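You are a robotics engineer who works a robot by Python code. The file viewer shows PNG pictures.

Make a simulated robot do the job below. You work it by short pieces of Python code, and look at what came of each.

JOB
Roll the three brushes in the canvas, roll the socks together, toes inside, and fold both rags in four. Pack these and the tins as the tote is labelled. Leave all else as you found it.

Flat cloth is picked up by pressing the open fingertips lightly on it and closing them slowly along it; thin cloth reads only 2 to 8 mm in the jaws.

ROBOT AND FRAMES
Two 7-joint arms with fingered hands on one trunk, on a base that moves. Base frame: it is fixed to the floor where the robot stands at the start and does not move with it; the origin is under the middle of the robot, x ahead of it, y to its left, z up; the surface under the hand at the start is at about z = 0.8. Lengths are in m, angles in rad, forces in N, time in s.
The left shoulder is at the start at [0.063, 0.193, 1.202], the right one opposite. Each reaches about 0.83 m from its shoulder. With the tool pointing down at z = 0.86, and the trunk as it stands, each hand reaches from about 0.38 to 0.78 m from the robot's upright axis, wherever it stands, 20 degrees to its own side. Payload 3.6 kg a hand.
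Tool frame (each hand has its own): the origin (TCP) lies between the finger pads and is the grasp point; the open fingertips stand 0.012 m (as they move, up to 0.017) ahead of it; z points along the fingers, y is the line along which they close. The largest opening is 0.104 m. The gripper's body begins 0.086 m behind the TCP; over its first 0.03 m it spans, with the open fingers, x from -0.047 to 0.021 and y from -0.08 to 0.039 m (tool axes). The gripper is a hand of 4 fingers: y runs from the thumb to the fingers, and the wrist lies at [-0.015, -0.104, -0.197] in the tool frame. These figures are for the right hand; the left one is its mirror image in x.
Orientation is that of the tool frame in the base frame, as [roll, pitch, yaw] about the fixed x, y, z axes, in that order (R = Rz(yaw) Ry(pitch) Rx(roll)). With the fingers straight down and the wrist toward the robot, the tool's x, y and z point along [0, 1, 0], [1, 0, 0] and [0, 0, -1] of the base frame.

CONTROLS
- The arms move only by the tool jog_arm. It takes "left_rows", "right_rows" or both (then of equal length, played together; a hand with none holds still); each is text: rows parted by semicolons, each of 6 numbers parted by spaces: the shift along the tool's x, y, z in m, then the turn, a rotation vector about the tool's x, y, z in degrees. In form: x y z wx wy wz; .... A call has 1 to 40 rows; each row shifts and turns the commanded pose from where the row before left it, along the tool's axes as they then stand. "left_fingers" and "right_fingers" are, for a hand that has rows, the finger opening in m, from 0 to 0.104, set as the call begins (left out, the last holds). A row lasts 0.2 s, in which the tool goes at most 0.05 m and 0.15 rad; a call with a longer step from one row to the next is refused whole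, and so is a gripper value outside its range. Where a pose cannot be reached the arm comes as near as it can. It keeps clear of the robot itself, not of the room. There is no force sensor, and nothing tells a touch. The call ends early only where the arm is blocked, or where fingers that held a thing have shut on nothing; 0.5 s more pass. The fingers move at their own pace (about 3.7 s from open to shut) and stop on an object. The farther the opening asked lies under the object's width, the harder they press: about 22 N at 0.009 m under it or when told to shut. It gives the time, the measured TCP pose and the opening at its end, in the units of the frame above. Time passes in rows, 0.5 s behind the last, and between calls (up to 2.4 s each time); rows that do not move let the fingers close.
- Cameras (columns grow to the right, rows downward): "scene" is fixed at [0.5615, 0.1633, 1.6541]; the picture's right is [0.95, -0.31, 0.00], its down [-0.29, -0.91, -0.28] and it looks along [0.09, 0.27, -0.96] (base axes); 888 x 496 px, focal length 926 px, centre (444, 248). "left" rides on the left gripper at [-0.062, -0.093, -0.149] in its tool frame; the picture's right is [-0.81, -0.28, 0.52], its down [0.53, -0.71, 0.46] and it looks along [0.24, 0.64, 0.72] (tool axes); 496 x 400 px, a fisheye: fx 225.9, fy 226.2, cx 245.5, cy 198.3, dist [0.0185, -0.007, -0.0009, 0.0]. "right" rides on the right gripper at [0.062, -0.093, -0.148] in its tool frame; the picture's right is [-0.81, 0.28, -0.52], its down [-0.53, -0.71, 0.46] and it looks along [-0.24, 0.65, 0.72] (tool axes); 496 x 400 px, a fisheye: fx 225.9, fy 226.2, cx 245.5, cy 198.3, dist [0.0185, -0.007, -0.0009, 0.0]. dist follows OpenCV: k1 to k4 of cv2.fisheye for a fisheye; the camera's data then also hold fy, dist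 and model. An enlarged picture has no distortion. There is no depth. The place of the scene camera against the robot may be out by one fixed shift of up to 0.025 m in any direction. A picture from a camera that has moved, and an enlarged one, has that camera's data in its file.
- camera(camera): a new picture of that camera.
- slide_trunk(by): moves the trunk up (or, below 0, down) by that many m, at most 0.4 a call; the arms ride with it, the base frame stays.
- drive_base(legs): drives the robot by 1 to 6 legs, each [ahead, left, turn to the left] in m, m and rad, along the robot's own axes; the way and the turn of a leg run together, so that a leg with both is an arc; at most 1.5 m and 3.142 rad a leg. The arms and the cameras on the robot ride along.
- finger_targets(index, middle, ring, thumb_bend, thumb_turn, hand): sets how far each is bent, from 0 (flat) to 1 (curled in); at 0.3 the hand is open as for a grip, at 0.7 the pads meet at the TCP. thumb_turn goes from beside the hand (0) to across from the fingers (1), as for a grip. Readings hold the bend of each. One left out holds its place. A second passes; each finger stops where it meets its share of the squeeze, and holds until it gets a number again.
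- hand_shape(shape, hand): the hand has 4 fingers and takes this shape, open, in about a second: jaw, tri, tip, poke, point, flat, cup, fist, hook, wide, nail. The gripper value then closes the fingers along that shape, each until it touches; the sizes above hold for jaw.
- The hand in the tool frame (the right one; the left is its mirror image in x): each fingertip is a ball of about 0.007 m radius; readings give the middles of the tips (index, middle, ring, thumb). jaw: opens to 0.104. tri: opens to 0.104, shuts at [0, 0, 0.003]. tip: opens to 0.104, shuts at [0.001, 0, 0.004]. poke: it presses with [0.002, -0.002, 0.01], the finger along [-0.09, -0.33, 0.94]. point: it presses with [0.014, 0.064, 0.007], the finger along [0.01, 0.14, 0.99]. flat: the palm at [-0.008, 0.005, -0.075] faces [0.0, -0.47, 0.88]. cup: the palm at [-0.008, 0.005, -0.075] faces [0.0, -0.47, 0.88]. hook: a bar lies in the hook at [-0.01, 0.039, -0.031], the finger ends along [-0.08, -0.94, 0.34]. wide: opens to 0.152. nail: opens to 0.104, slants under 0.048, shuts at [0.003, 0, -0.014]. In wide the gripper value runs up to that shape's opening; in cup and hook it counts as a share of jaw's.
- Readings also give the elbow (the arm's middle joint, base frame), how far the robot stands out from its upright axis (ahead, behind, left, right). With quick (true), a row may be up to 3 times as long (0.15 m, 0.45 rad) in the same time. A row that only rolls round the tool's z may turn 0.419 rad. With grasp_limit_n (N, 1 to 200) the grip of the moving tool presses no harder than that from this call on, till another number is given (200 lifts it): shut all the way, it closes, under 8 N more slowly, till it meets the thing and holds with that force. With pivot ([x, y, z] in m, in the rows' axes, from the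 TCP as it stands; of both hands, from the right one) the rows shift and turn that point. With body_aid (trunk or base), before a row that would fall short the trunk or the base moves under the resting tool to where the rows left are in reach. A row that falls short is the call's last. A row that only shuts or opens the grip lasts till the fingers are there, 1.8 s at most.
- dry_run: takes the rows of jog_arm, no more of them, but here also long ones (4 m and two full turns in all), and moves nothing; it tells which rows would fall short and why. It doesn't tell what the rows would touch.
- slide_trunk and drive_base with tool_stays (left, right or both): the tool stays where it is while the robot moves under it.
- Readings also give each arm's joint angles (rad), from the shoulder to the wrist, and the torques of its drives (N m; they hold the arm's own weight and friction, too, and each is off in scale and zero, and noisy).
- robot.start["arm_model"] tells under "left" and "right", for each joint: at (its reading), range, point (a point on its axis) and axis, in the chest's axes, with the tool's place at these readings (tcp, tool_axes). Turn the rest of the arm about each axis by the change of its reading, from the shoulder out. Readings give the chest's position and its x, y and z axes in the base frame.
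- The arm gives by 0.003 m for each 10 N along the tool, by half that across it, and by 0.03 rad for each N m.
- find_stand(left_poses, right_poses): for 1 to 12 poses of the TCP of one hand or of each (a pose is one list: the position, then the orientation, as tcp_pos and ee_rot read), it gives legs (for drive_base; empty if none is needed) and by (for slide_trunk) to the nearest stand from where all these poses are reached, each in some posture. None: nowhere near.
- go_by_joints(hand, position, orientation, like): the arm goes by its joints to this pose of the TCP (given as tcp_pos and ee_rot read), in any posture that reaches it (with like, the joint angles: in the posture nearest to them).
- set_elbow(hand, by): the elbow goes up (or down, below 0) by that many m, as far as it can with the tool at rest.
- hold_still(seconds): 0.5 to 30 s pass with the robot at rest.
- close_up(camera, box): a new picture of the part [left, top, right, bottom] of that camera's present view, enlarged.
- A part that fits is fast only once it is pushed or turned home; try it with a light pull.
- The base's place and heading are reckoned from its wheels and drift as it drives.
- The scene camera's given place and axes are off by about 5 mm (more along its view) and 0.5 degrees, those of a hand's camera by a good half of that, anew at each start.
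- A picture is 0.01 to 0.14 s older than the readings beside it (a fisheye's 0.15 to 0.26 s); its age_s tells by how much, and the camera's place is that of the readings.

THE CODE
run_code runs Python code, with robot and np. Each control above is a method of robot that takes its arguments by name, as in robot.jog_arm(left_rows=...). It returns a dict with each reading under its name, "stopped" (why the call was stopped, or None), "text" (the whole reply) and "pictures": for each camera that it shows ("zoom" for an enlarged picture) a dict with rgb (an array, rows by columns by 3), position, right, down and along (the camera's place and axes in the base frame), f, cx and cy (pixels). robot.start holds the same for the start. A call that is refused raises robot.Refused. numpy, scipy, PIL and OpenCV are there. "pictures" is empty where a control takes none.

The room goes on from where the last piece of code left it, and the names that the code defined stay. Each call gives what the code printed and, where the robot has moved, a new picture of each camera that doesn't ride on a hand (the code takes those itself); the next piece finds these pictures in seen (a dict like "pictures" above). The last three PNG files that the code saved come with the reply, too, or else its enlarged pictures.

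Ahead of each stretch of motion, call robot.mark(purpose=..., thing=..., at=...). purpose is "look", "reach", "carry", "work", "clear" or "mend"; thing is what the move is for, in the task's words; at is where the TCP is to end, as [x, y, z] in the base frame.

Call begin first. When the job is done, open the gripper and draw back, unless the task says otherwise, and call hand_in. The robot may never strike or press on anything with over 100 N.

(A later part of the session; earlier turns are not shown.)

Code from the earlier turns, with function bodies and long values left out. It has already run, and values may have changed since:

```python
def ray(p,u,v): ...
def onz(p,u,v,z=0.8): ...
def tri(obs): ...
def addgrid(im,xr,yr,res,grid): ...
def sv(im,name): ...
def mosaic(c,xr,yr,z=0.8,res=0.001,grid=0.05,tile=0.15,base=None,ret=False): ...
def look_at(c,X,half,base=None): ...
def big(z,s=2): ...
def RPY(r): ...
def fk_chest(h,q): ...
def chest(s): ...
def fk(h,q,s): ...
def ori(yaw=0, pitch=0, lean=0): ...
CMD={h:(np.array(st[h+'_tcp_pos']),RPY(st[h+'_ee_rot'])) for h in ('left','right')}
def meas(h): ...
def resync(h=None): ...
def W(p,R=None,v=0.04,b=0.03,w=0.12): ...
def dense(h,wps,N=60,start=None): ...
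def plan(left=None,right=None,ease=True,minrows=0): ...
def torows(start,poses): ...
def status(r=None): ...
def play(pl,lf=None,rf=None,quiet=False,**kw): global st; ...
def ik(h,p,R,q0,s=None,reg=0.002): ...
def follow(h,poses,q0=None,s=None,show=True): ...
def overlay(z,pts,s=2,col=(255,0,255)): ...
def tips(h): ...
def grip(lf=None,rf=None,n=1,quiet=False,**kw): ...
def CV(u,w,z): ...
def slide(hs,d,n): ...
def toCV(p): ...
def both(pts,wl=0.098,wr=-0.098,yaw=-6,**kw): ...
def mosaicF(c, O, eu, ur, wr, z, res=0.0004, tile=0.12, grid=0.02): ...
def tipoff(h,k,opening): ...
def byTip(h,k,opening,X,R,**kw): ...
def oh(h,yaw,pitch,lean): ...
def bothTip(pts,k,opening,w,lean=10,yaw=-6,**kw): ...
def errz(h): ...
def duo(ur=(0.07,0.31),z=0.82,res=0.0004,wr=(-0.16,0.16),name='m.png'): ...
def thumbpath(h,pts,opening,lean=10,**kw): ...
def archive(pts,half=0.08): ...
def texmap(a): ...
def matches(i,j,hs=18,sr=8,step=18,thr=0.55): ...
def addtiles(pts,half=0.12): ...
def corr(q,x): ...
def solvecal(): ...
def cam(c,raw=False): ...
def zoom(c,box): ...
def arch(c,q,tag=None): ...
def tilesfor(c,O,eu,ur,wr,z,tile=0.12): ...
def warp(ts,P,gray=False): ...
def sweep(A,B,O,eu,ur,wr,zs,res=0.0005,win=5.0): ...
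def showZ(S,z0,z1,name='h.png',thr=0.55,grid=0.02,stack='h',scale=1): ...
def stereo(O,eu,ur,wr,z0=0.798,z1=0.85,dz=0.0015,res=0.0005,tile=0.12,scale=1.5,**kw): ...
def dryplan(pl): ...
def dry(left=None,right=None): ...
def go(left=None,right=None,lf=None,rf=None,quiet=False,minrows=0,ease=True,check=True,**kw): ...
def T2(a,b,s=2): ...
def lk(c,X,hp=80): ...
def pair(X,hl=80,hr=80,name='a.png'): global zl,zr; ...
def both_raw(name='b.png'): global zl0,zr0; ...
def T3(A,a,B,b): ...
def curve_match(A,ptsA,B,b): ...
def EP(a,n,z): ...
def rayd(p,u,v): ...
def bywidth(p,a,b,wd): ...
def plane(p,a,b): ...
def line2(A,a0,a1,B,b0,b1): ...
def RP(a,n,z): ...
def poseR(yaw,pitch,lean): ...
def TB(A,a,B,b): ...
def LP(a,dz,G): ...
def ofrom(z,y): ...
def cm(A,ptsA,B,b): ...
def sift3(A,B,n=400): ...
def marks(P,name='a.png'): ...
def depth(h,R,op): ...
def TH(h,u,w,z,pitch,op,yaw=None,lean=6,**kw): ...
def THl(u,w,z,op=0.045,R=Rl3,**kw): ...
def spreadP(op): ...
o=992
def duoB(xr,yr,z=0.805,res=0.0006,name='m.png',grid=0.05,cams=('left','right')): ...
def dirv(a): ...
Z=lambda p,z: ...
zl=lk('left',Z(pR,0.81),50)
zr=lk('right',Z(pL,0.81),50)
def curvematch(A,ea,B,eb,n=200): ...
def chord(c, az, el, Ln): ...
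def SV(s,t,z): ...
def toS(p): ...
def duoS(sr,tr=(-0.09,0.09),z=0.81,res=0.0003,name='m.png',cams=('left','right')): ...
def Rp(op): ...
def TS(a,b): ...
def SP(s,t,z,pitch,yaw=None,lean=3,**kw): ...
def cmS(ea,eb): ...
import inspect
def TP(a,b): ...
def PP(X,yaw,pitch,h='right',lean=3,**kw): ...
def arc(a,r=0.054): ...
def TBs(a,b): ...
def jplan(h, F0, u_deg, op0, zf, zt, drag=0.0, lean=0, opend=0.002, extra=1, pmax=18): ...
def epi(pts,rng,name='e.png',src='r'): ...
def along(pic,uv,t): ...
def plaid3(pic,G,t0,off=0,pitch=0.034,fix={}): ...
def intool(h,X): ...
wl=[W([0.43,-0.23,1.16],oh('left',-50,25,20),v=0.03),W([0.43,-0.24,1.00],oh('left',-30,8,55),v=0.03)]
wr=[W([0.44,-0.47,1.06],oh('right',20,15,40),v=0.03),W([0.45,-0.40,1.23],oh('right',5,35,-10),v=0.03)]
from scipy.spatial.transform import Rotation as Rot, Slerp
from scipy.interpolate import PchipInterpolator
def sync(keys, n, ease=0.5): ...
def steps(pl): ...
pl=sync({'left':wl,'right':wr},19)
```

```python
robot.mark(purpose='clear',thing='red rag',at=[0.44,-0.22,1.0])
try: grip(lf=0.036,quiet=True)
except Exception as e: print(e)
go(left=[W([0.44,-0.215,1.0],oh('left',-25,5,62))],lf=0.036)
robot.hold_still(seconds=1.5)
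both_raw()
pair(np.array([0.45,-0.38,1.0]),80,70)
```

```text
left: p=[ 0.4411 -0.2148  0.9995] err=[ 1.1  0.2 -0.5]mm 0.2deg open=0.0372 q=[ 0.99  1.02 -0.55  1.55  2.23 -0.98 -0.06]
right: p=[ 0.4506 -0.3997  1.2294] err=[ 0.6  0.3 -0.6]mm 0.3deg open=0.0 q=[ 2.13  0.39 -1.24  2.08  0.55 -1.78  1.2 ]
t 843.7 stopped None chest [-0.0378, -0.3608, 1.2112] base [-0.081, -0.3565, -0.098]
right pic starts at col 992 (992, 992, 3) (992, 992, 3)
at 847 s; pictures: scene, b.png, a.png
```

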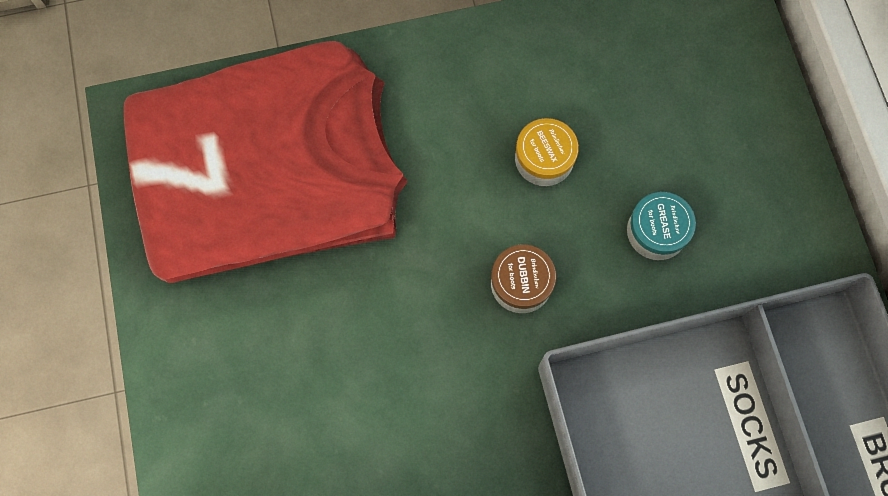

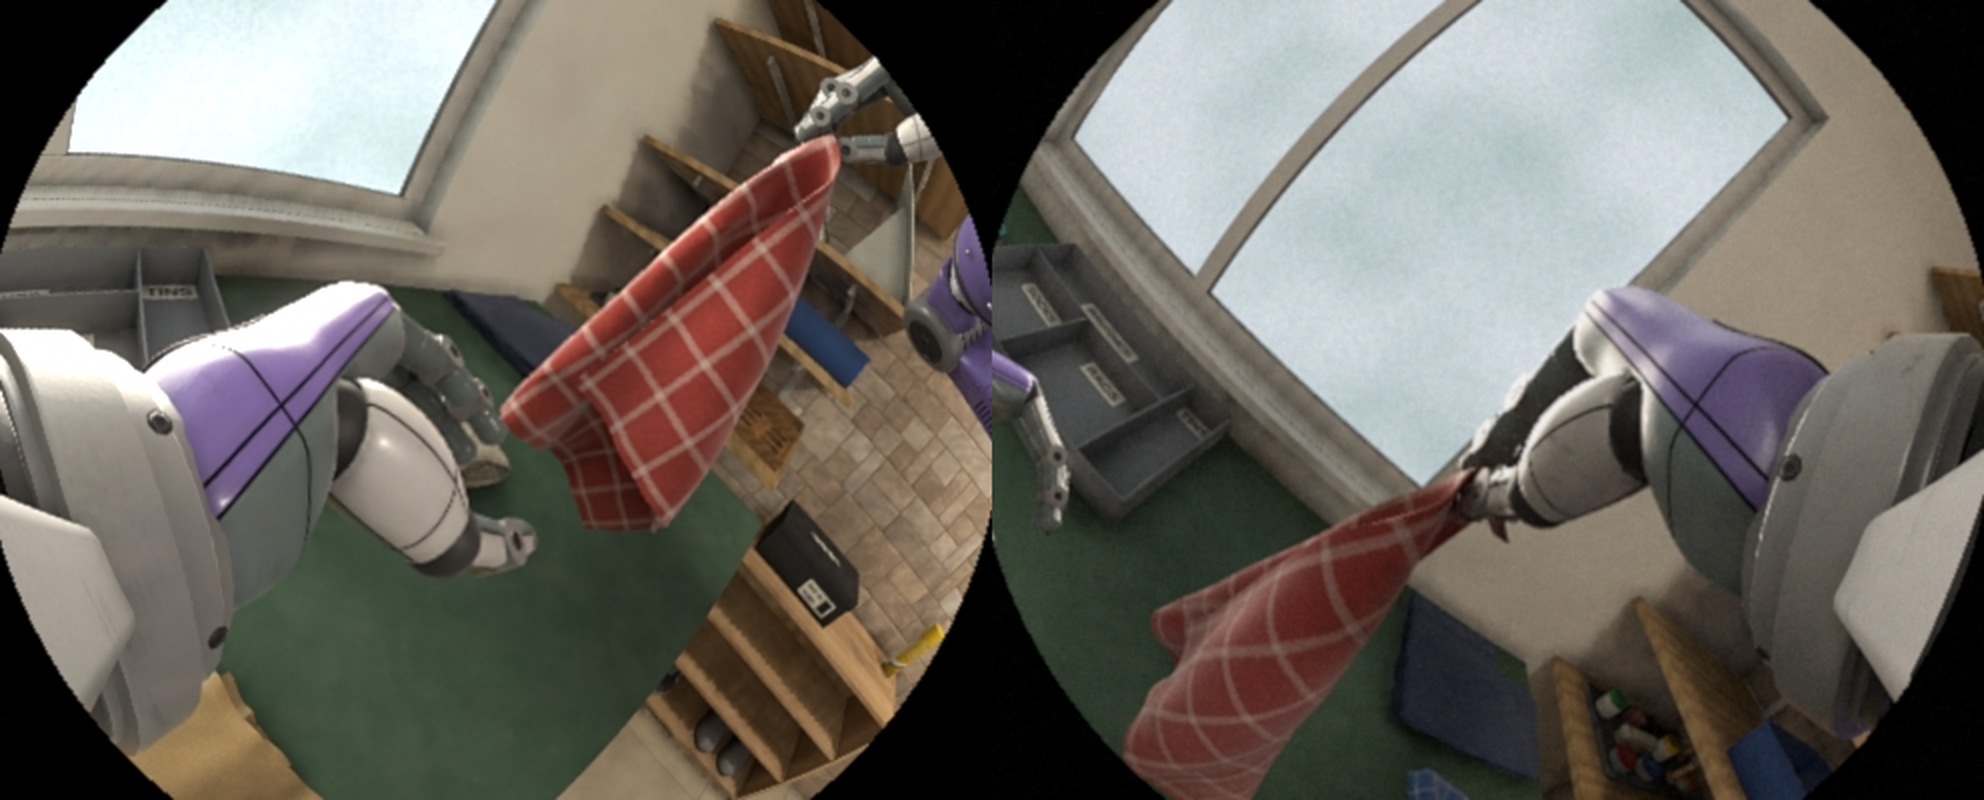

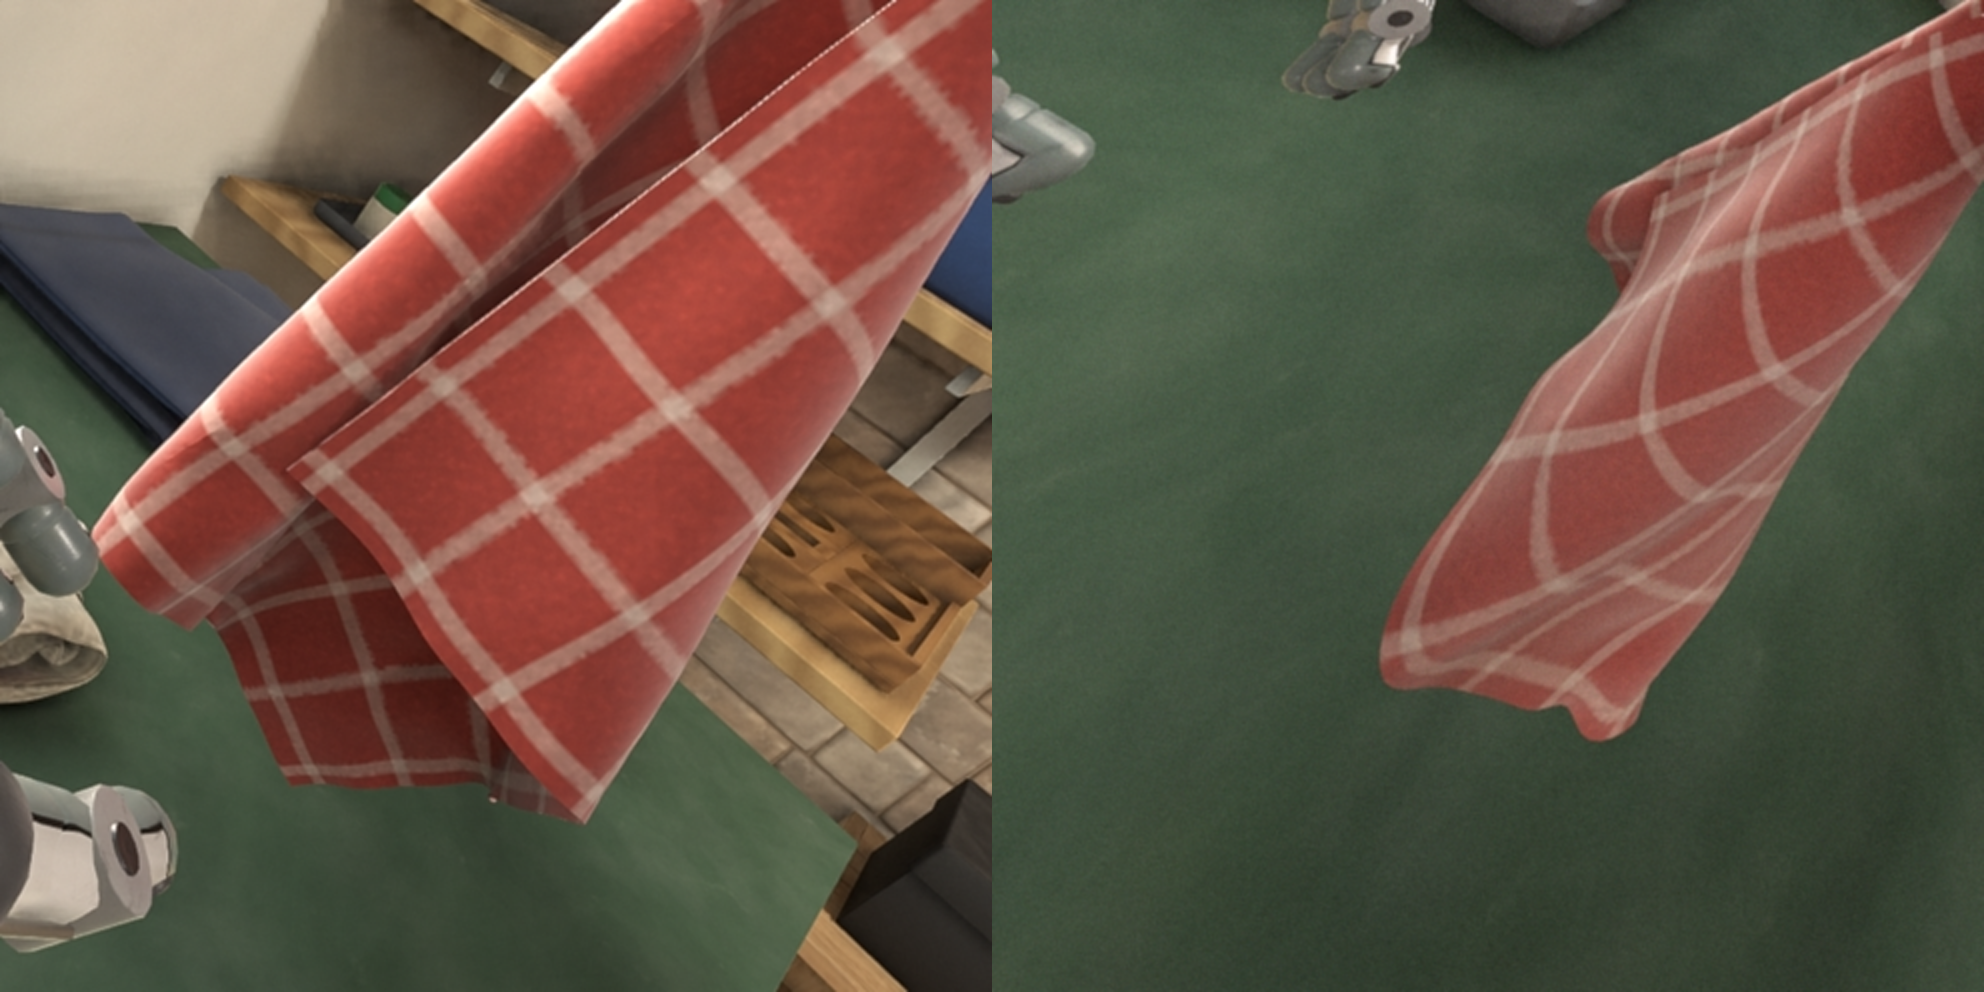

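```python
G={(0,0):(325,470),(0,1):(440,385),(0,2):(570,290),(0,3):(718,178),(0,4):(885,52),(1,0):(413,575),(1,1):(538,497),(1,2):(678,410),(1,3):(830,303),(2,0):(500,693),(2,1):(633,617)}
S,e=plaid3(zl,G,{k:0.28-0.015*k[1] for k in G},0,pitch=0.0337); print(round(e,4))
for k,v in S.items(): print(k,v[0].round(3),round(v[1],3))
print(TBs((288,467),(1660,195)), TBs((100,550),(1592,225)), TBs((587,822),(1388,680)),TBs((413,575),(1640,290)))
epi([(325,470),(440,385),(125,515),(232,448),(355,372)],(0.24,0.38,0.01),src='l')
```

```text
0.0003
(0, 0) [ 0.461 -0.33   1.008] 0.281
(0, 1) [ 0.453 -0.335  1.04 ] 0.273
(0, 2) [ 0.444 -0.338  1.072] 0.267
(0, 3) [ 0.437 -0.346  1.104] 0.27
(0, 4) [ 0.428 -0.338  1.136] 0.261
(1, 0) [ 0.431 -0.341  0.998] 0.289
(1, 1) [ 0.422 -0.345  1.031] 0.281
(1, 2) [ 0.413 -0.348  1.064] 0.274
(1, 3) [ 0.407 -0.356  1.096] 0.277
(2, 0) [ 0.399 -0.343  0.99 ] 0.293
(2, 1) [ 0.39  -0.352  1.022] 0.288
(array([ 0.4708, -0.3384,  0.998 ]), array([0.0003, 0.0003])) (array([ 0.4903, -0.3256,  0.9442]), array([0.0069, 0.0069])) (array([ 0.3638, -0.3641,  0.9696]), array([0.0008, 0.0008])) (array([ 0.4367, -0.3547,  0.9941]), array([0.0043, 0.0043]))
at 847 s; pictures: e.png
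```

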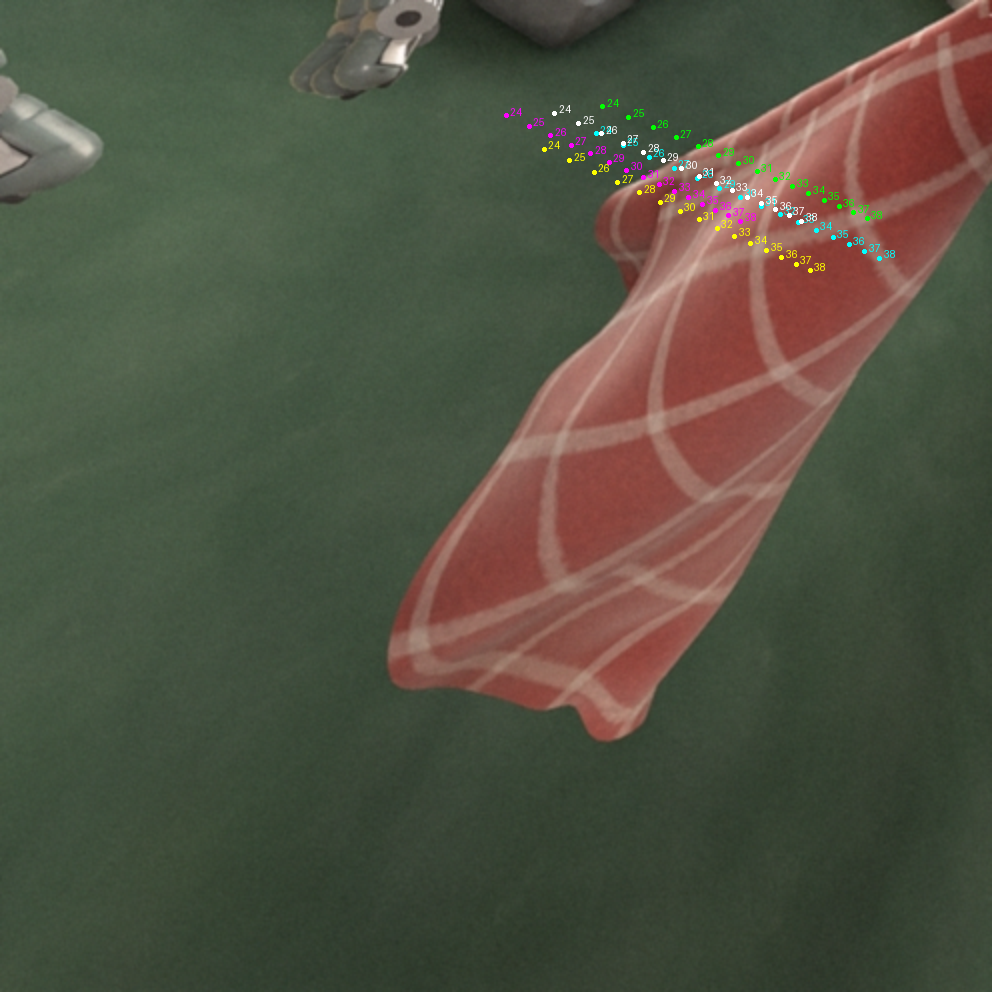

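```python
pair(np.array([0.478,-0.338,1.01]),40,25)
```

```text
right pic starts at col 992 (992, 992, 3) (992, 992, 3)
at 850 s; pictures: a.png
```

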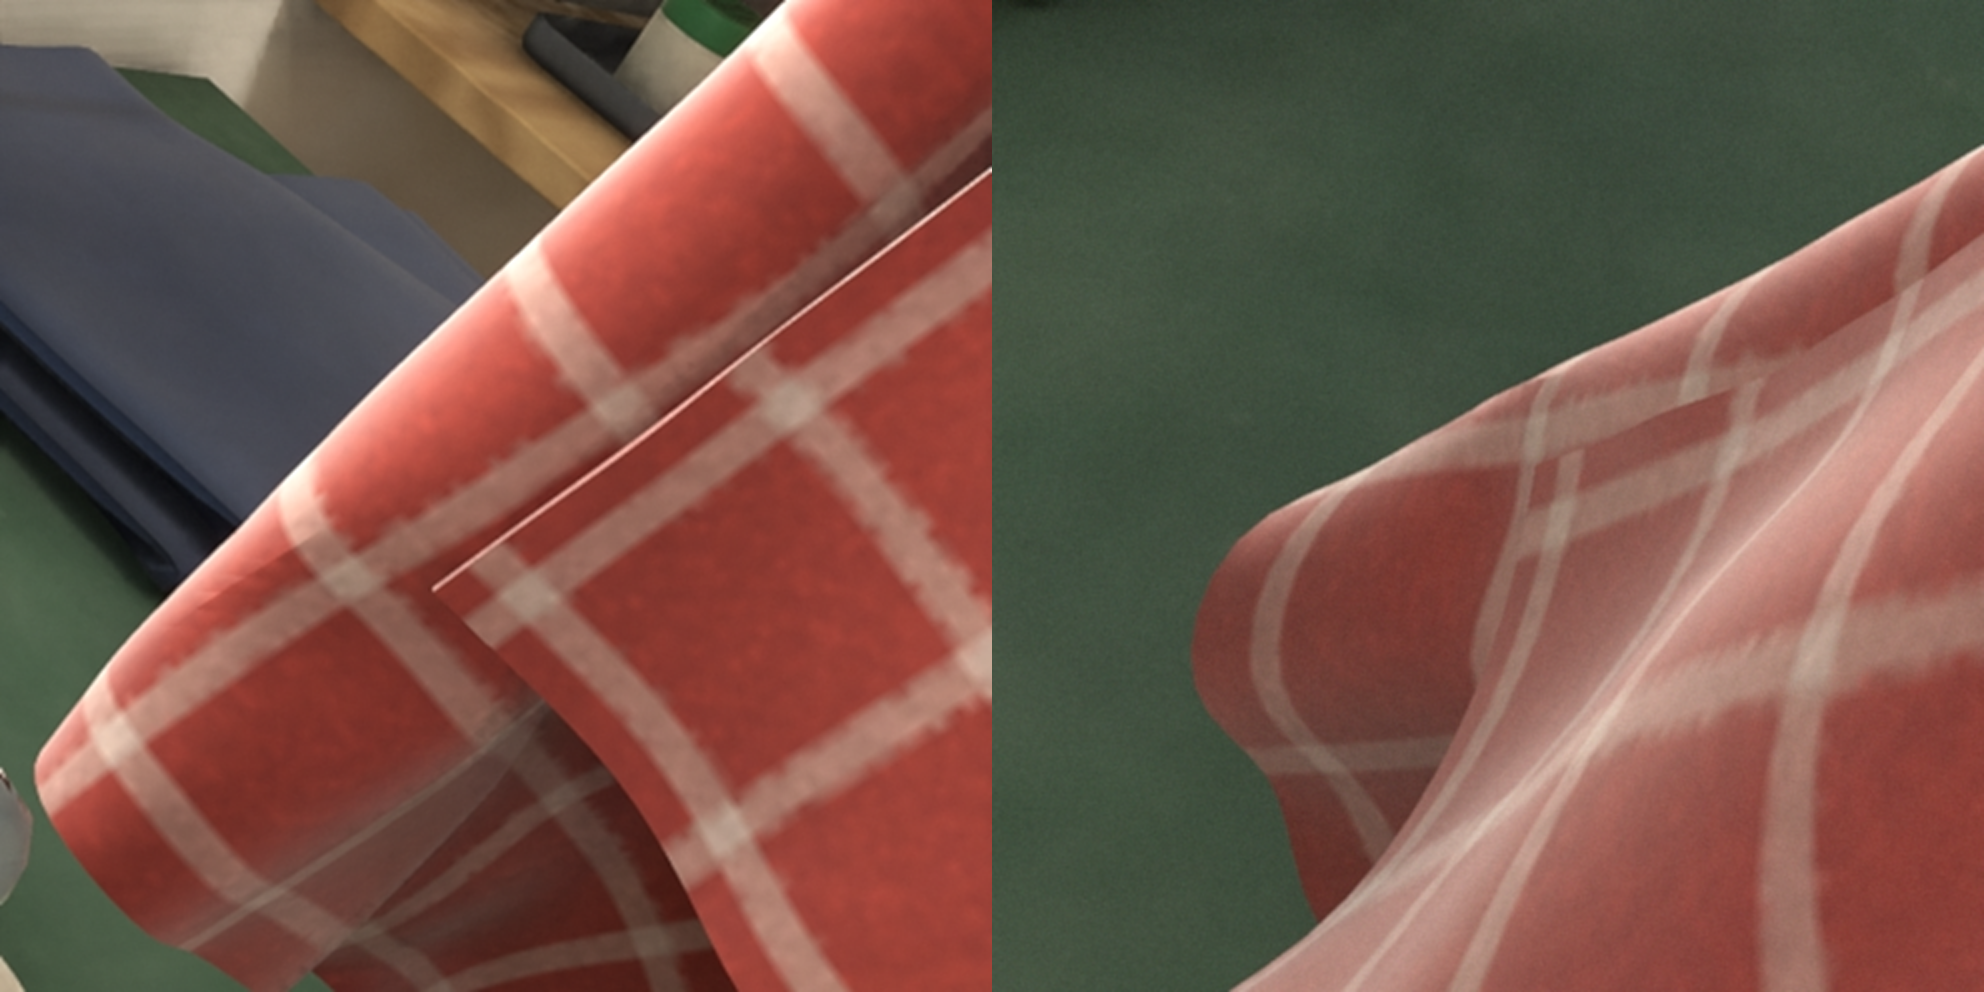

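```python
for nm,a,b in [('corner',(434,590),(1532,465)),('f00',(528,597),(1560,520)),('f01',(790,403),(1730,445)),('f10',(722,833),(1390,880)),('r0',(110,740),(1345,485)),('r1',(350,577),(1538,430)),('r2',(628,405),(1697,380)),('r0b',(265,905),(1308,755))]:
    print(nm,TBs(a,b))
```

```text
corner (array([ 0.4776, -0.3373,  1.0006]), array([0.0016, 0.0016]))
f00 (array([ 0.4706, -0.3433,  1.005 ]), array([0.0019, 0.0019]))
f01 (array([ 0.4624, -0.3503,  1.038 ]), array([0.0018, 0.0018]))
f10 (array([ 0.4403, -0.3524,  0.9958]), array([0.0026, 0.0026]))
r0 (array([ 0.4927, -0.3231,  0.9646]), array([0.0001, 0.0001]))
r1 (array([ 0.4855, -0.3355,  0.9953]), array([0.001, 0.001]))
r2 (array([ 0.4742, -0.3442,  1.0285]), array([0.0014, 0.0014]))
r0b (array([ 0.4723, -0.3406,  0.9533]), array([0.001, 0.001]))
at 850 s; pictures: none, as the robot has not moved
```

```python
pair(np.array([0.452,-0.355,1.11]),45,45)
```

```text
right pic starts at col 992 (992, 992, 3) (992, 992, 3)
at 851 s; pictures: a.png
```

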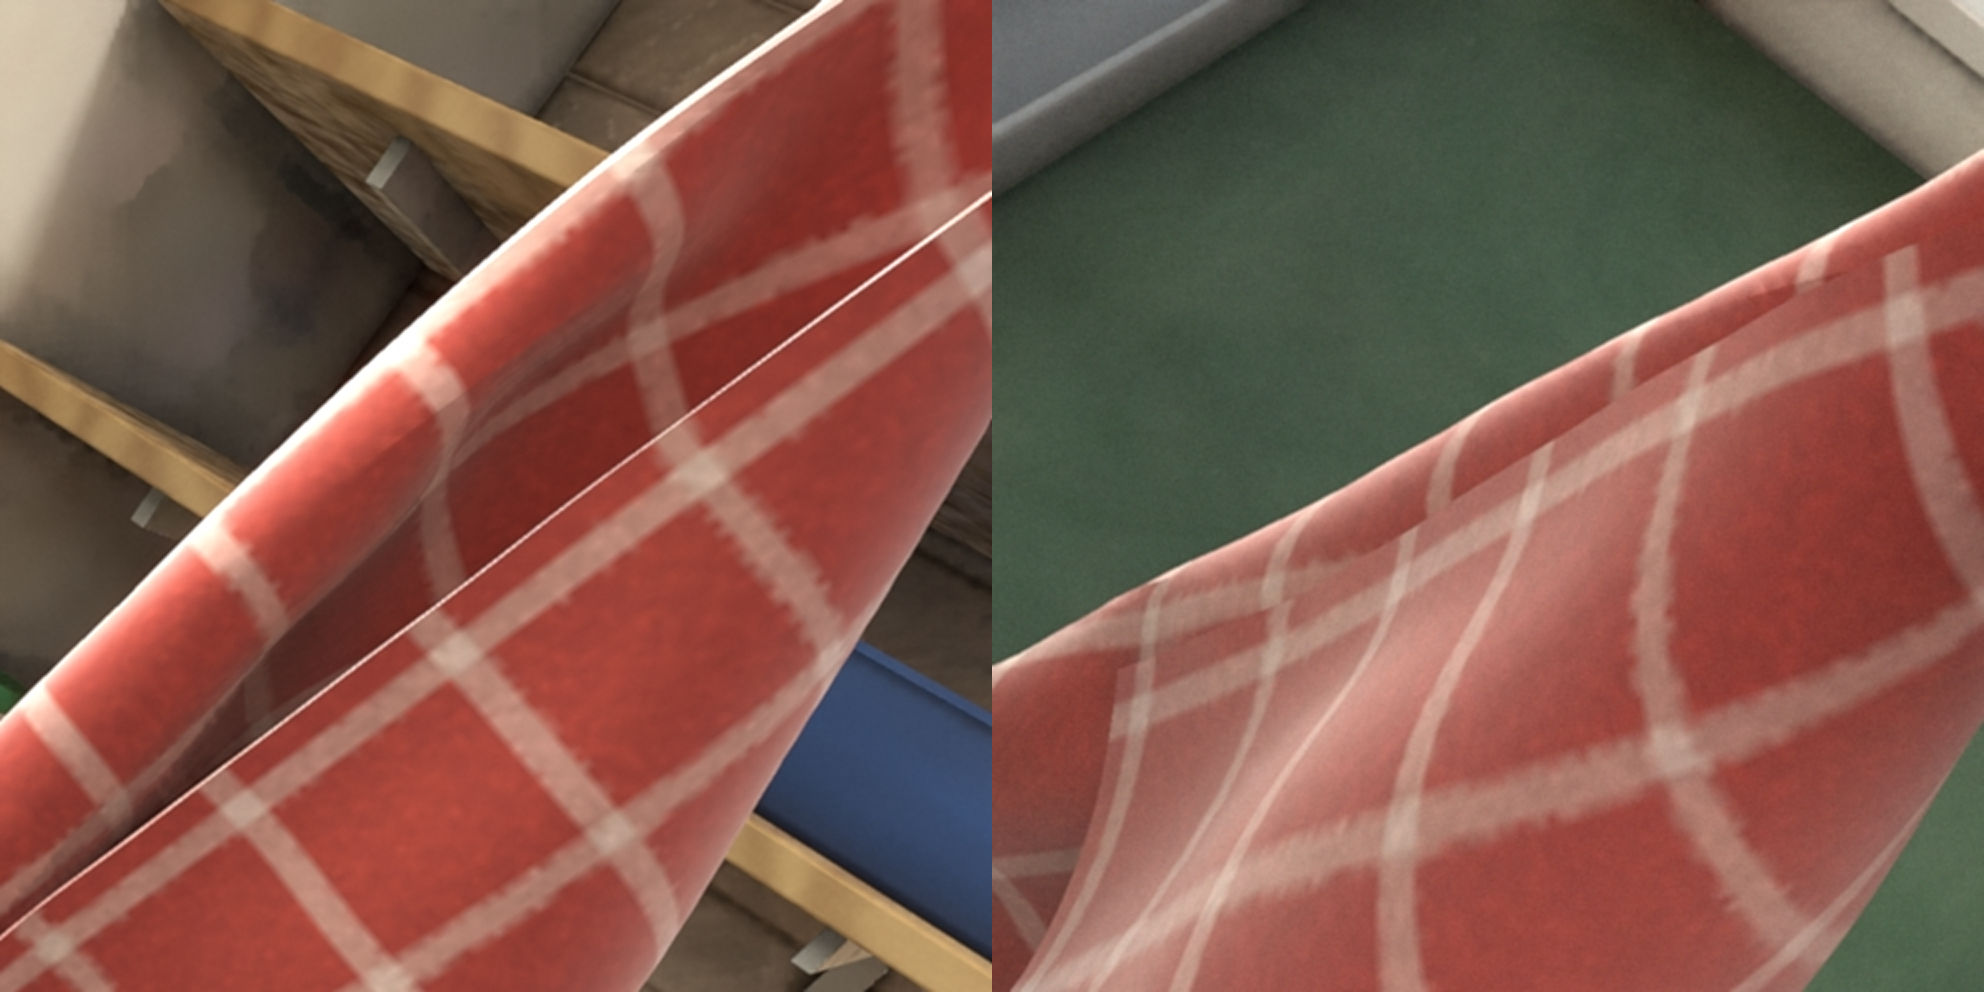

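```python
for nm,a,b in [('e2',(215,772),(1408,533)),('e3',(420,618),(1543,447)),('e4',(668,432),(1708,345)),('e5',(935,235),(1902,248)),('f02',(243,808),(1402,572)),('f03',(455,655),(1528,500)),('f04',(703,470),(1688,405)),('f05',(975,272),(1905,315)),('r2',(115,795),(1440,490)),('r3',(255,590),(1625,375)),('r4',(445,392),(1812,265))]:
    print(nm,TBs(a,b))
```

```text
e2 (array([ 0.4549, -0.3489,  1.0729]), array([0.0003, 0.0003]))
e3 (array([ 0.4468, -0.3528,  1.1055]), array([0.0002, 0.0002]))
e4 (array([ 0.4383, -0.3574,  1.1398]), array([0.0007, 0.0007]))
e5 (array([ 0.4305, -0.3642,  1.1717]), array([0.0012, 0.0012]))
f02 (array([ 0.4496, -0.3514,  1.0713]), array([0.0009, 0.0009]))
f03 (array([ 0.4403, -0.3551,  1.104 ]), array([0.0005, 0.0005]))
f04 (array([ 0.4318, -0.3592,  1.1379]), array([0.0004, 0.0004]))
f05 (array([ 0.4242, -0.368 ,  1.1704]), array([0.0007, 0.0007]))
r2 (array([ 0.4675, -0.3503,  1.0626]), array([0.0022, 0.0022]))
r3 (array([ 0.4704, -0.3586,  1.0967]), array([0.0005, 0.0005]))
r4 (array([ 0.4679, -0.3666,  1.1319]), array([0.0006, 0.0006]))
at 851 s; pictures: none, as the robot has not moved
```

```python
Rg=oh('left',-15,0,76)
wA=byTip('left','middle',0.032,[0.472,-0.315,1.125],Rg)
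wB=byTip('left','middle',0.032,[0.453,-0.368,1.125],Rg,v=0.015)
Rd=oh('left',-38,0,76)
wD=byTip('left','middle',0.032,[0.462,-0.358,1.008],Rd,v=0.02)
print(dry([wA,wB,wD],None))
for k in ('index','middle','ring','thumb'): print(k,(wB['p']+Rg@tipoff('left',k,0.032)).round(4),(wD['p']+Rd@tipoff('left',k,0.032)).round(4))
```

```text
True
index [ 0.4519 -0.372   1.1415] [ 0.4595 -0.3612  1.0245]
middle [ 0.453 -0.368  1.125] [ 0.462 -0.358  1.008]
ring [ 0.4551 -0.3603  1.1095] [ 0.4669 -0.3517  0.9925]
thumb [ 0.4072 -0.3575  1.1359] [ 0.4239 -0.3304  1.0189]
at 851 s; pictures: scene
```

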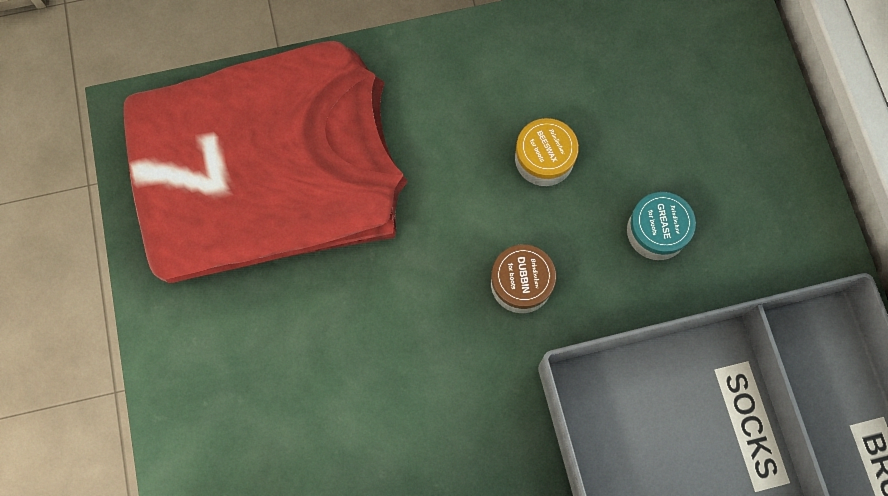

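```python
robot.mark(purpose='reach',thing='red rag',at=list(map(float,wB['p'])))
try: go(left=[wA,wB],lf=0.032)
except Exception as e: print(e)
pair(np.array([0.447,-0.355,1.11]),70,55)
```

```text
left: p=[ 0.4317 -0.3608  1.1363] err=[ 1.1 -0.1 -0.3]mm 0.2deg open=0.0334 q=[ 1.36  0.98 -0.86  1.96  1.82 -0.52  0.91]
right: p=[ 0.4506 -0.3996  1.2293] err=[ 0.6  0.4 -0.7]mm 0.3deg open=0.0 q=[ 2.13  0.39 -1.24  2.08  0.55 -1.78  1.2 ]
t 853.5 stopped None chest [-0.0378, -0.3608, 1.2112] base [-0.081, -0.3565, -0.098]
right pic starts at col 992 (992, 992, 3) (992, 992, 3)
at 854 s; pictures: scene, a.png
```

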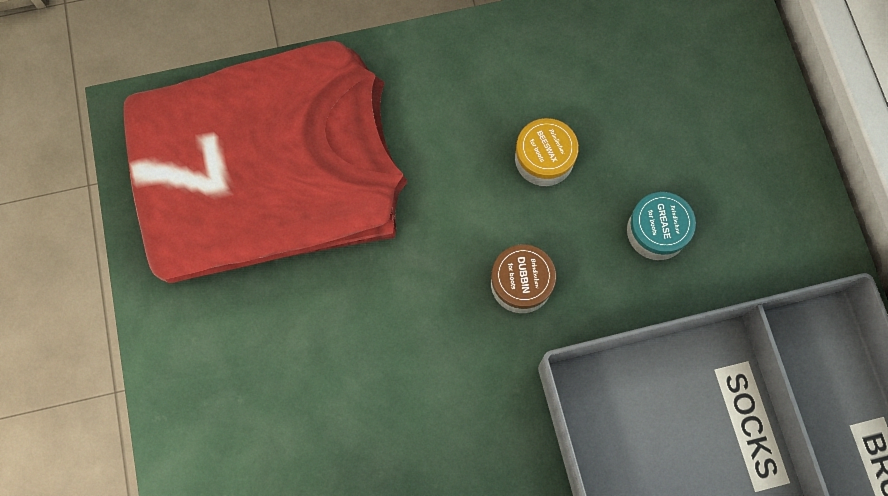

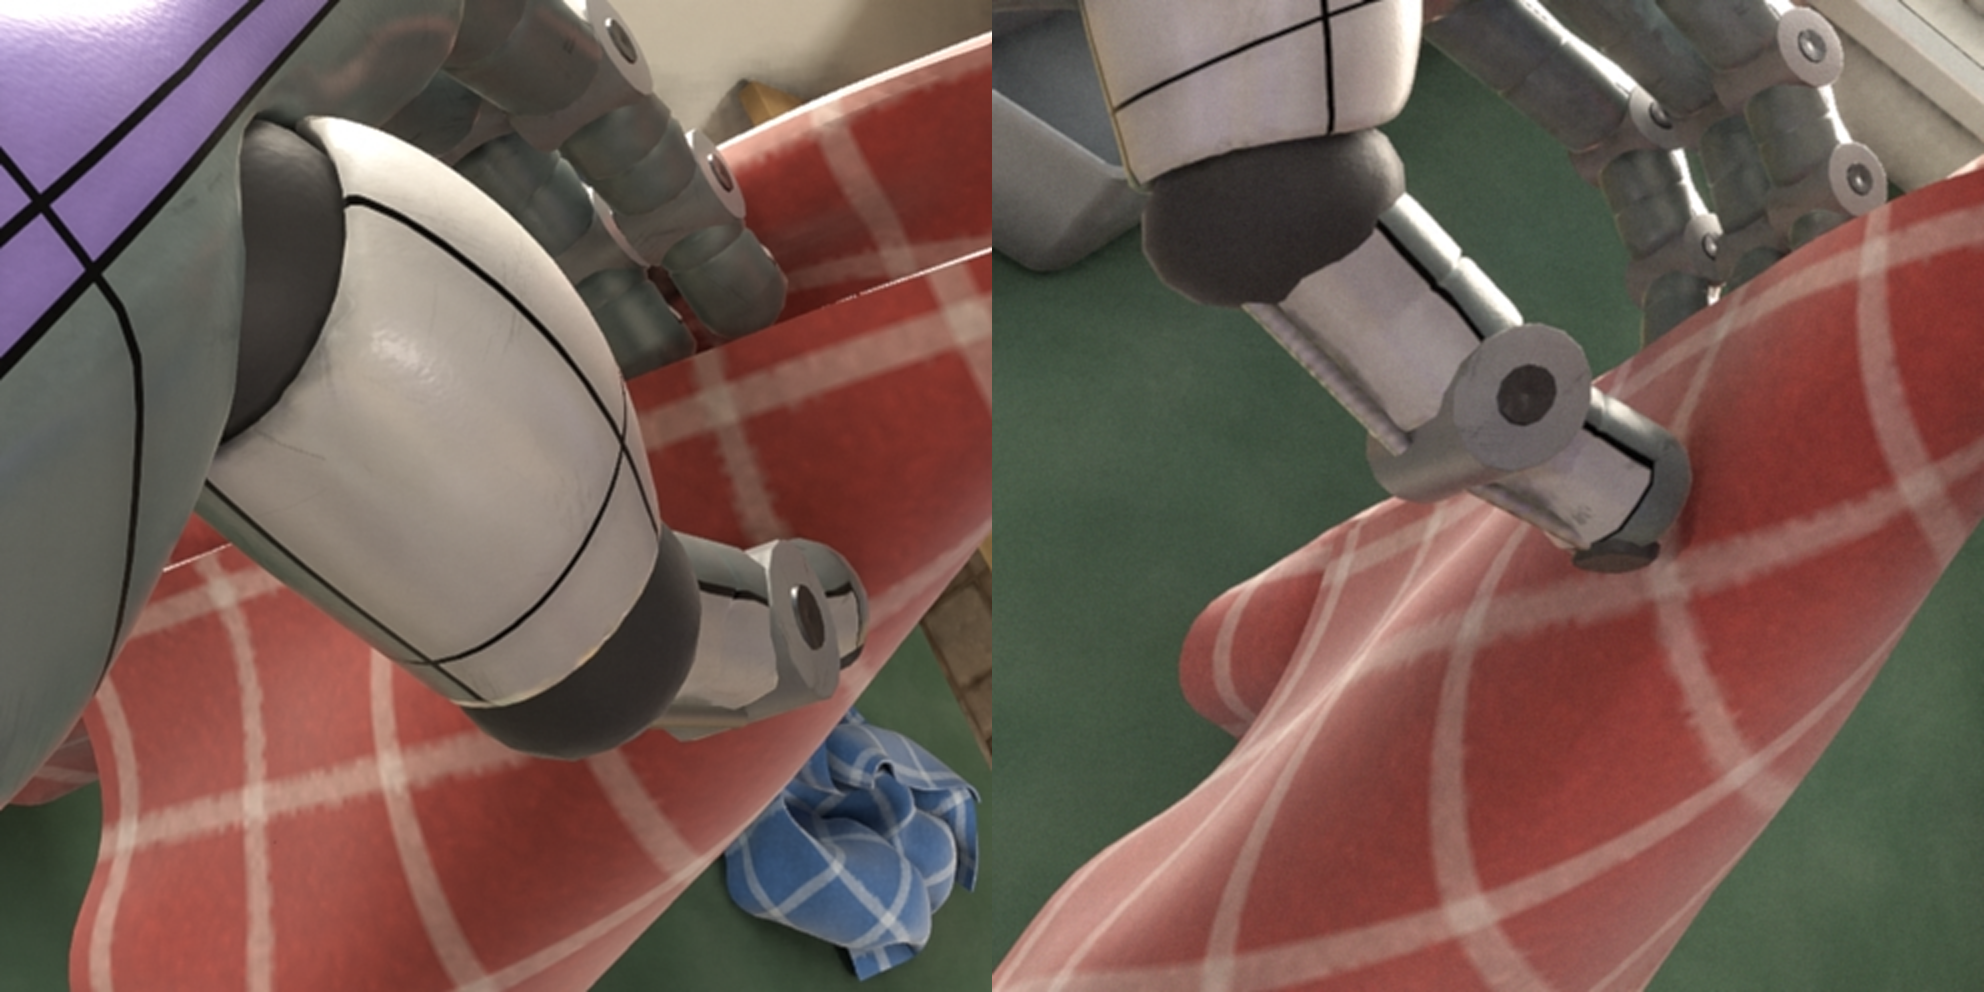

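```python
for nm,a,b in [('f04',(725,405),(1718,318)),('f05',(955,305),(1875,250)),('f02',(222,590),(1430,530)),('f12',(250,805),(1345,690)),('f13',(395,770),(1465,625))]:
    r=TBs(a,b); print(nm,r,intool('left',r[0]))
print(tips('left'))
```

```text
f04 (array([ 0.4346, -0.3562,  1.1412]), array([0.0009, 0.0009])) [-0.0031  0.0027 -0.0064]
f05 (array([ 0.4285, -0.3647,  1.1719]), array([0.0007, 0.0007])) [-0.0353 -0.001  -0.0043]
f02 (array([ 0.4643, -0.3512,  1.0376]), array([0.0009, 0.0009])) [0.1004 0.0301 0.0066]
f12 (array([ 0.4356, -0.3541,  1.0296]), array([0.0038, 0.0038])) [0.1057 0.0031 0.0184]
f13 (array([ 0.4281, -0.3587,  1.0622]), array([0.0065, 0.0065])) [ 0.0725 -0.003   0.0167]
[[ 0.45339621 -0.37064776  1.14111624]
 [ 0.45281124 -0.36748599  1.12452404]
 [ 0.45530644 -0.36087316  1.11040829]
 [ 0.40921475 -0.35821872  1.13524617]]
at 854 s; pictures: none, as the robot has not moved
```

```python
ws=[byTip('left','middle',0.032,[0.460,-0.368,1.09],oh('left',-18,0,76),v=0.015),
    byTip('left','middle',0.032,[0.469,-0.365,1.05],oh('left',-24,0,76),v=0.015),
    byTip('left','middle',0.032,[0.473,-0.361,1.012],oh('left',-32,0,76),v=0.015)]
robot.mark(purpose='reach',thing='red rag',at=list(map(float,ws[-1]['p'])))
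try: go(left=ws)
except Exception as e: print(e)
pair(np.array([0.462,-0.348,1.02]),70,35)
```

```text
left: p=[ 0.4543 -0.3478  1.0232] err=[ 0.6 -0.3 -0.4]mm 0.4deg open=0.0334 q=[ 1.19  0.69 -0.7   1.42  2.19 -1.01  0.14]
right: p=[ 0.4506 -0.3995  1.2294] err=[ 0.6  0.5 -0.6]mm 0.3deg open=0.0 q=[ 2.13  0.39 -1.24  2.08  0.55 -1.78  1.2 ]
t 856.6 stopped None chest [-0.0378, -0.3607, 1.2112] base [-0.081, -0.3565, -0.098]
right pic starts at col 992 (992, 992, 3) (992, 992, 3)
at 857 s; pictures: scene, a.png
```

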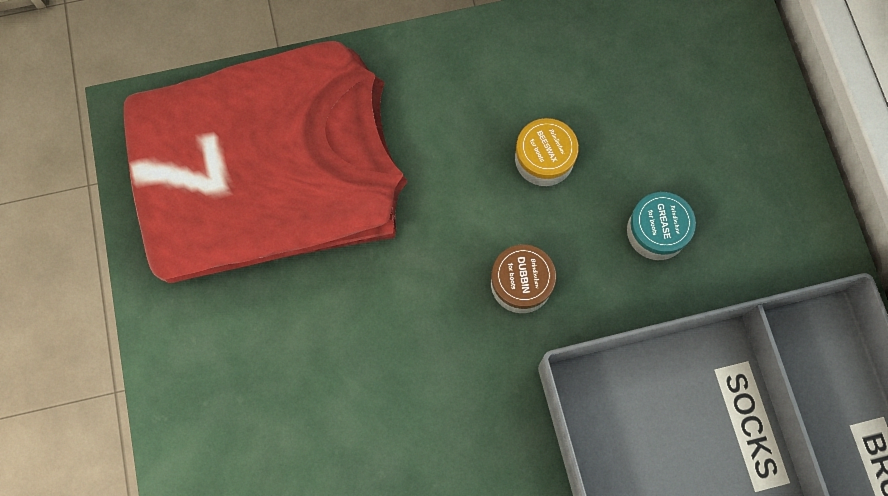

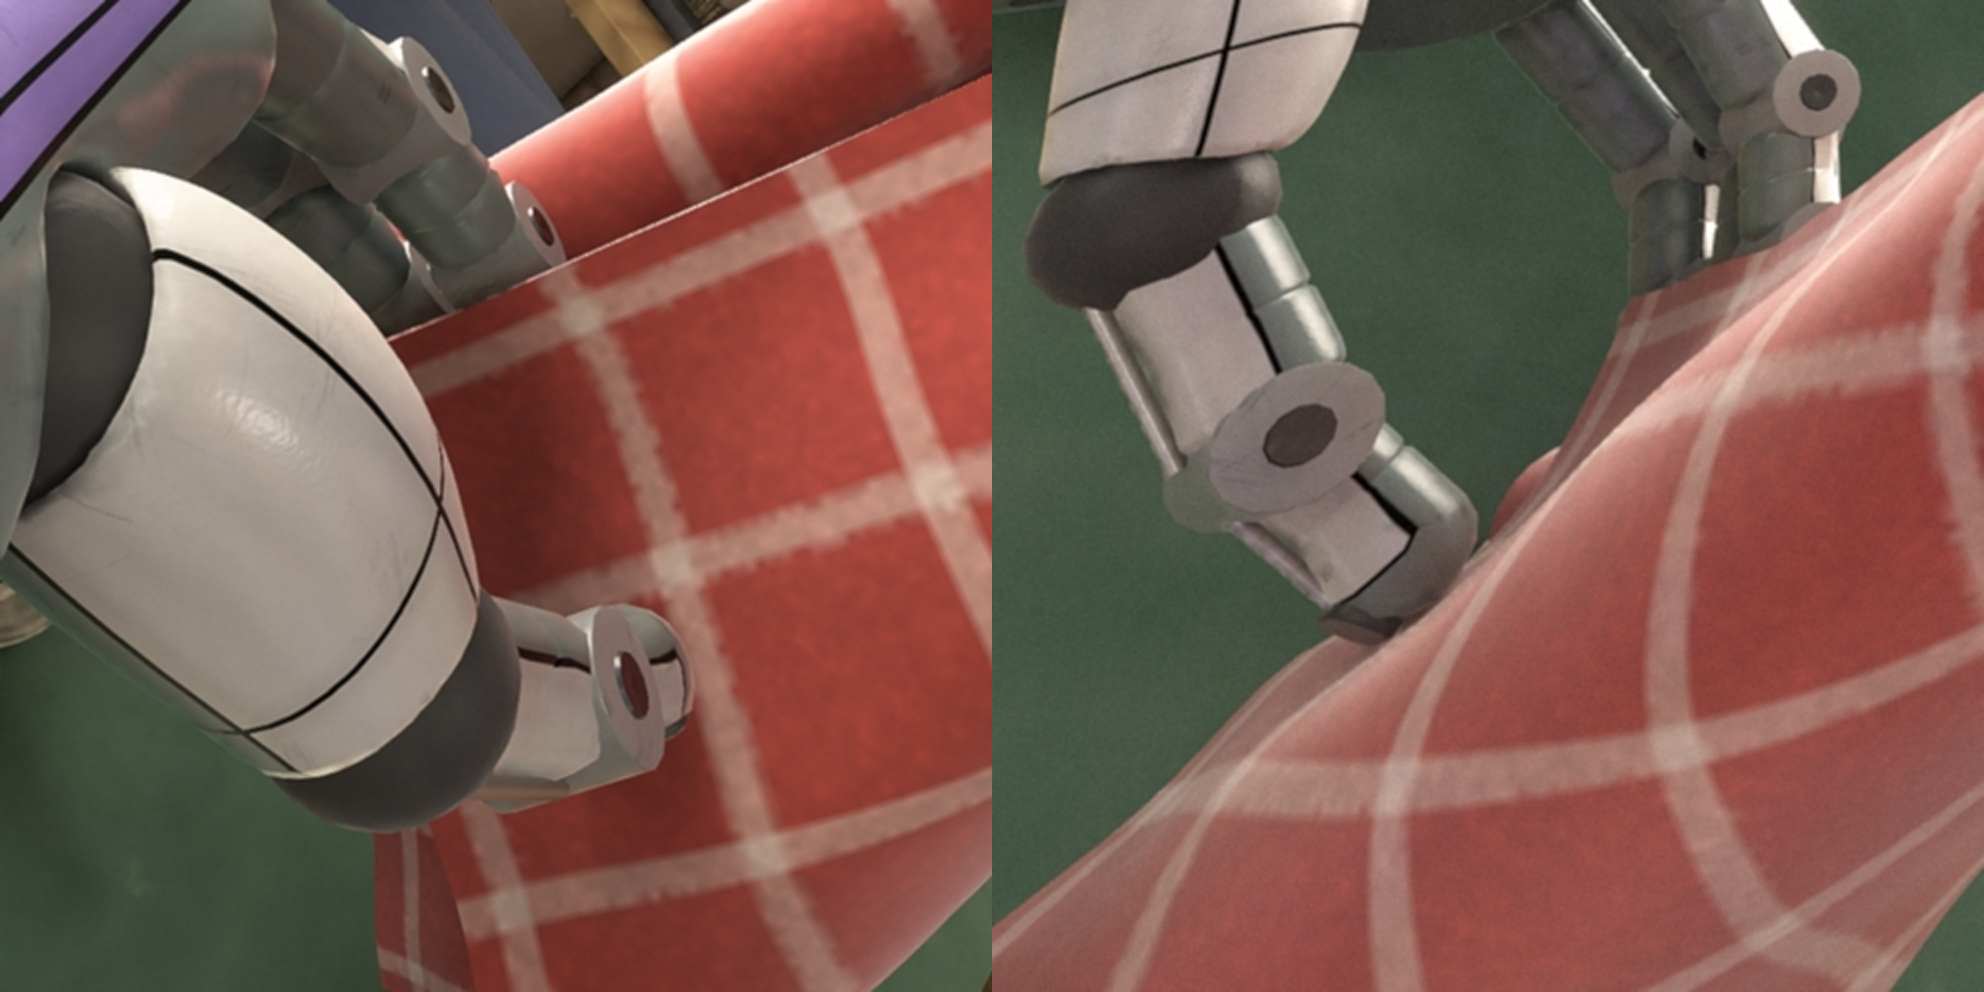

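```python
for nm,a,b in [('f01',(580,318),(1742,288)),('f02',(828,207),(1832,218)),('f11',(678,570),(1560,500)),('f21',(765,858),(1440,645))]:
    r=TBs(a,b); print(nm,r,intool('left',r[0]))
G={(0,1):(580,318),(0,2):(828,207),(1,1):(678,570),(1,2):(935,490),(2,1):(765,858),(2,0):(510,912)}
S,e=plaid3(zl,G,0.19,0,pitch=0.0337); print(e)
for k,v in S.items(): print(k,v[0].round(3),intool('left',v[0]))
for z in (0.998,1.002,1.006): X=onz(zr,(1632-o)/2,297/2,z); print(X.round(4),intool('left',X))
```

```text
f01 (array([ 0.4717, -0.3528,  1.0395]), array([0.0009, 0.0009])) [-0.0142  0.0181 -0.0087]
f02 (array([ 0.4619, -0.3539,  1.0735]), array([0.0006, 0.0006])) [-0.0486  0.0103 -0.011 ]
f11 (array([ 0.44  , -0.3497,  1.031 ]), array([0.0014, 0.0014])) [-0.0093 -0.0105  0.0071]
f21 (array([ 0.4148, -0.3441,  1.0264]), array([0.0097, 0.0097])) [-0.007  -0.0348  0.0165]
0.0002895103173875465
(0, 1) [ 0.47  -0.348  1.041] [-0.015   0.0145 -0.0121]
(0, 2) [ 0.461 -0.352  1.074] [-0.0484  0.0087 -0.0124]
(1, 1) [ 0.439 -0.347  1.031] [-0.0094 -0.0127  0.0056]
(1, 2) [ 0.429 -0.347  1.064] [-0.042  -0.0211  0.0027]
(2, 1) [ 0.407 -0.34   1.022] [-0.0026 -0.0434  0.018 ]
(2, 0) [ 0.419 -0.335  0.99 ] [ 0.0304 -0.0364  0.0157]
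[ 0.4936 -0.3428  0.998 ] [ 0.031   0.0313 -0.0182]
[ 0.4907 -0.3425  1.002 ] [ 0.0268  0.0287 -0.0179]
[ 0.4879 -0.3423  1.006 ] [ 0.0226  0.0262 -0.0176]
at 857 s; pictures: none, as the robot has not moved
```

```python
pl=[];n=7
for i in range(1,n+1):
    f=i/n; op=max(0.003,0.0334-0.0056*i); ff=min(1,f*1.6)
    R=oh('left',-32-16*ff,0,76)
    w=byTip('left','middle',op,np.array([0.473,-0.361,1.012])+ff*np.array([-0.002,-0.001,-0.006]),R)
    pl.append((w['p'],R))
pl+=[pl[-1]]
print(dryplan({'left':pl}))
robot.mark(purpose='work',thing='red rag',at=list(map(float,pl[-1][0])))
play({'left':pl},lf=0.0,grasp_limit_n=15)
pair(np.array([0.462,-0.348,1.02]),70,35)
```

```text
True
left: p=[ 0.4669 -0.3547  1.0173] err=[ 1.  -0.2 -0.3]mm 0.2deg open=0.0 q=[ 1.41  0.46 -0.75  0.92  2.22 -1.44 -0.08]
right: p=[ 0.4508 -0.3997  1.2292] err=[ 0.8  0.3 -0.8]mm 0.3deg open=0.0 q=[ 2.13  0.39 -1.24  2.08  0.55 -1.78  1.2 ]
t 859.6 stopped None chest [-0.0378, -0.3608, 1.2112] base [-0.081, -0.3565, -0.098]
right pic starts at col 992 (992, 992, 3) (992, 992, 3)
at 860 s; pictures: scene, a.png
```

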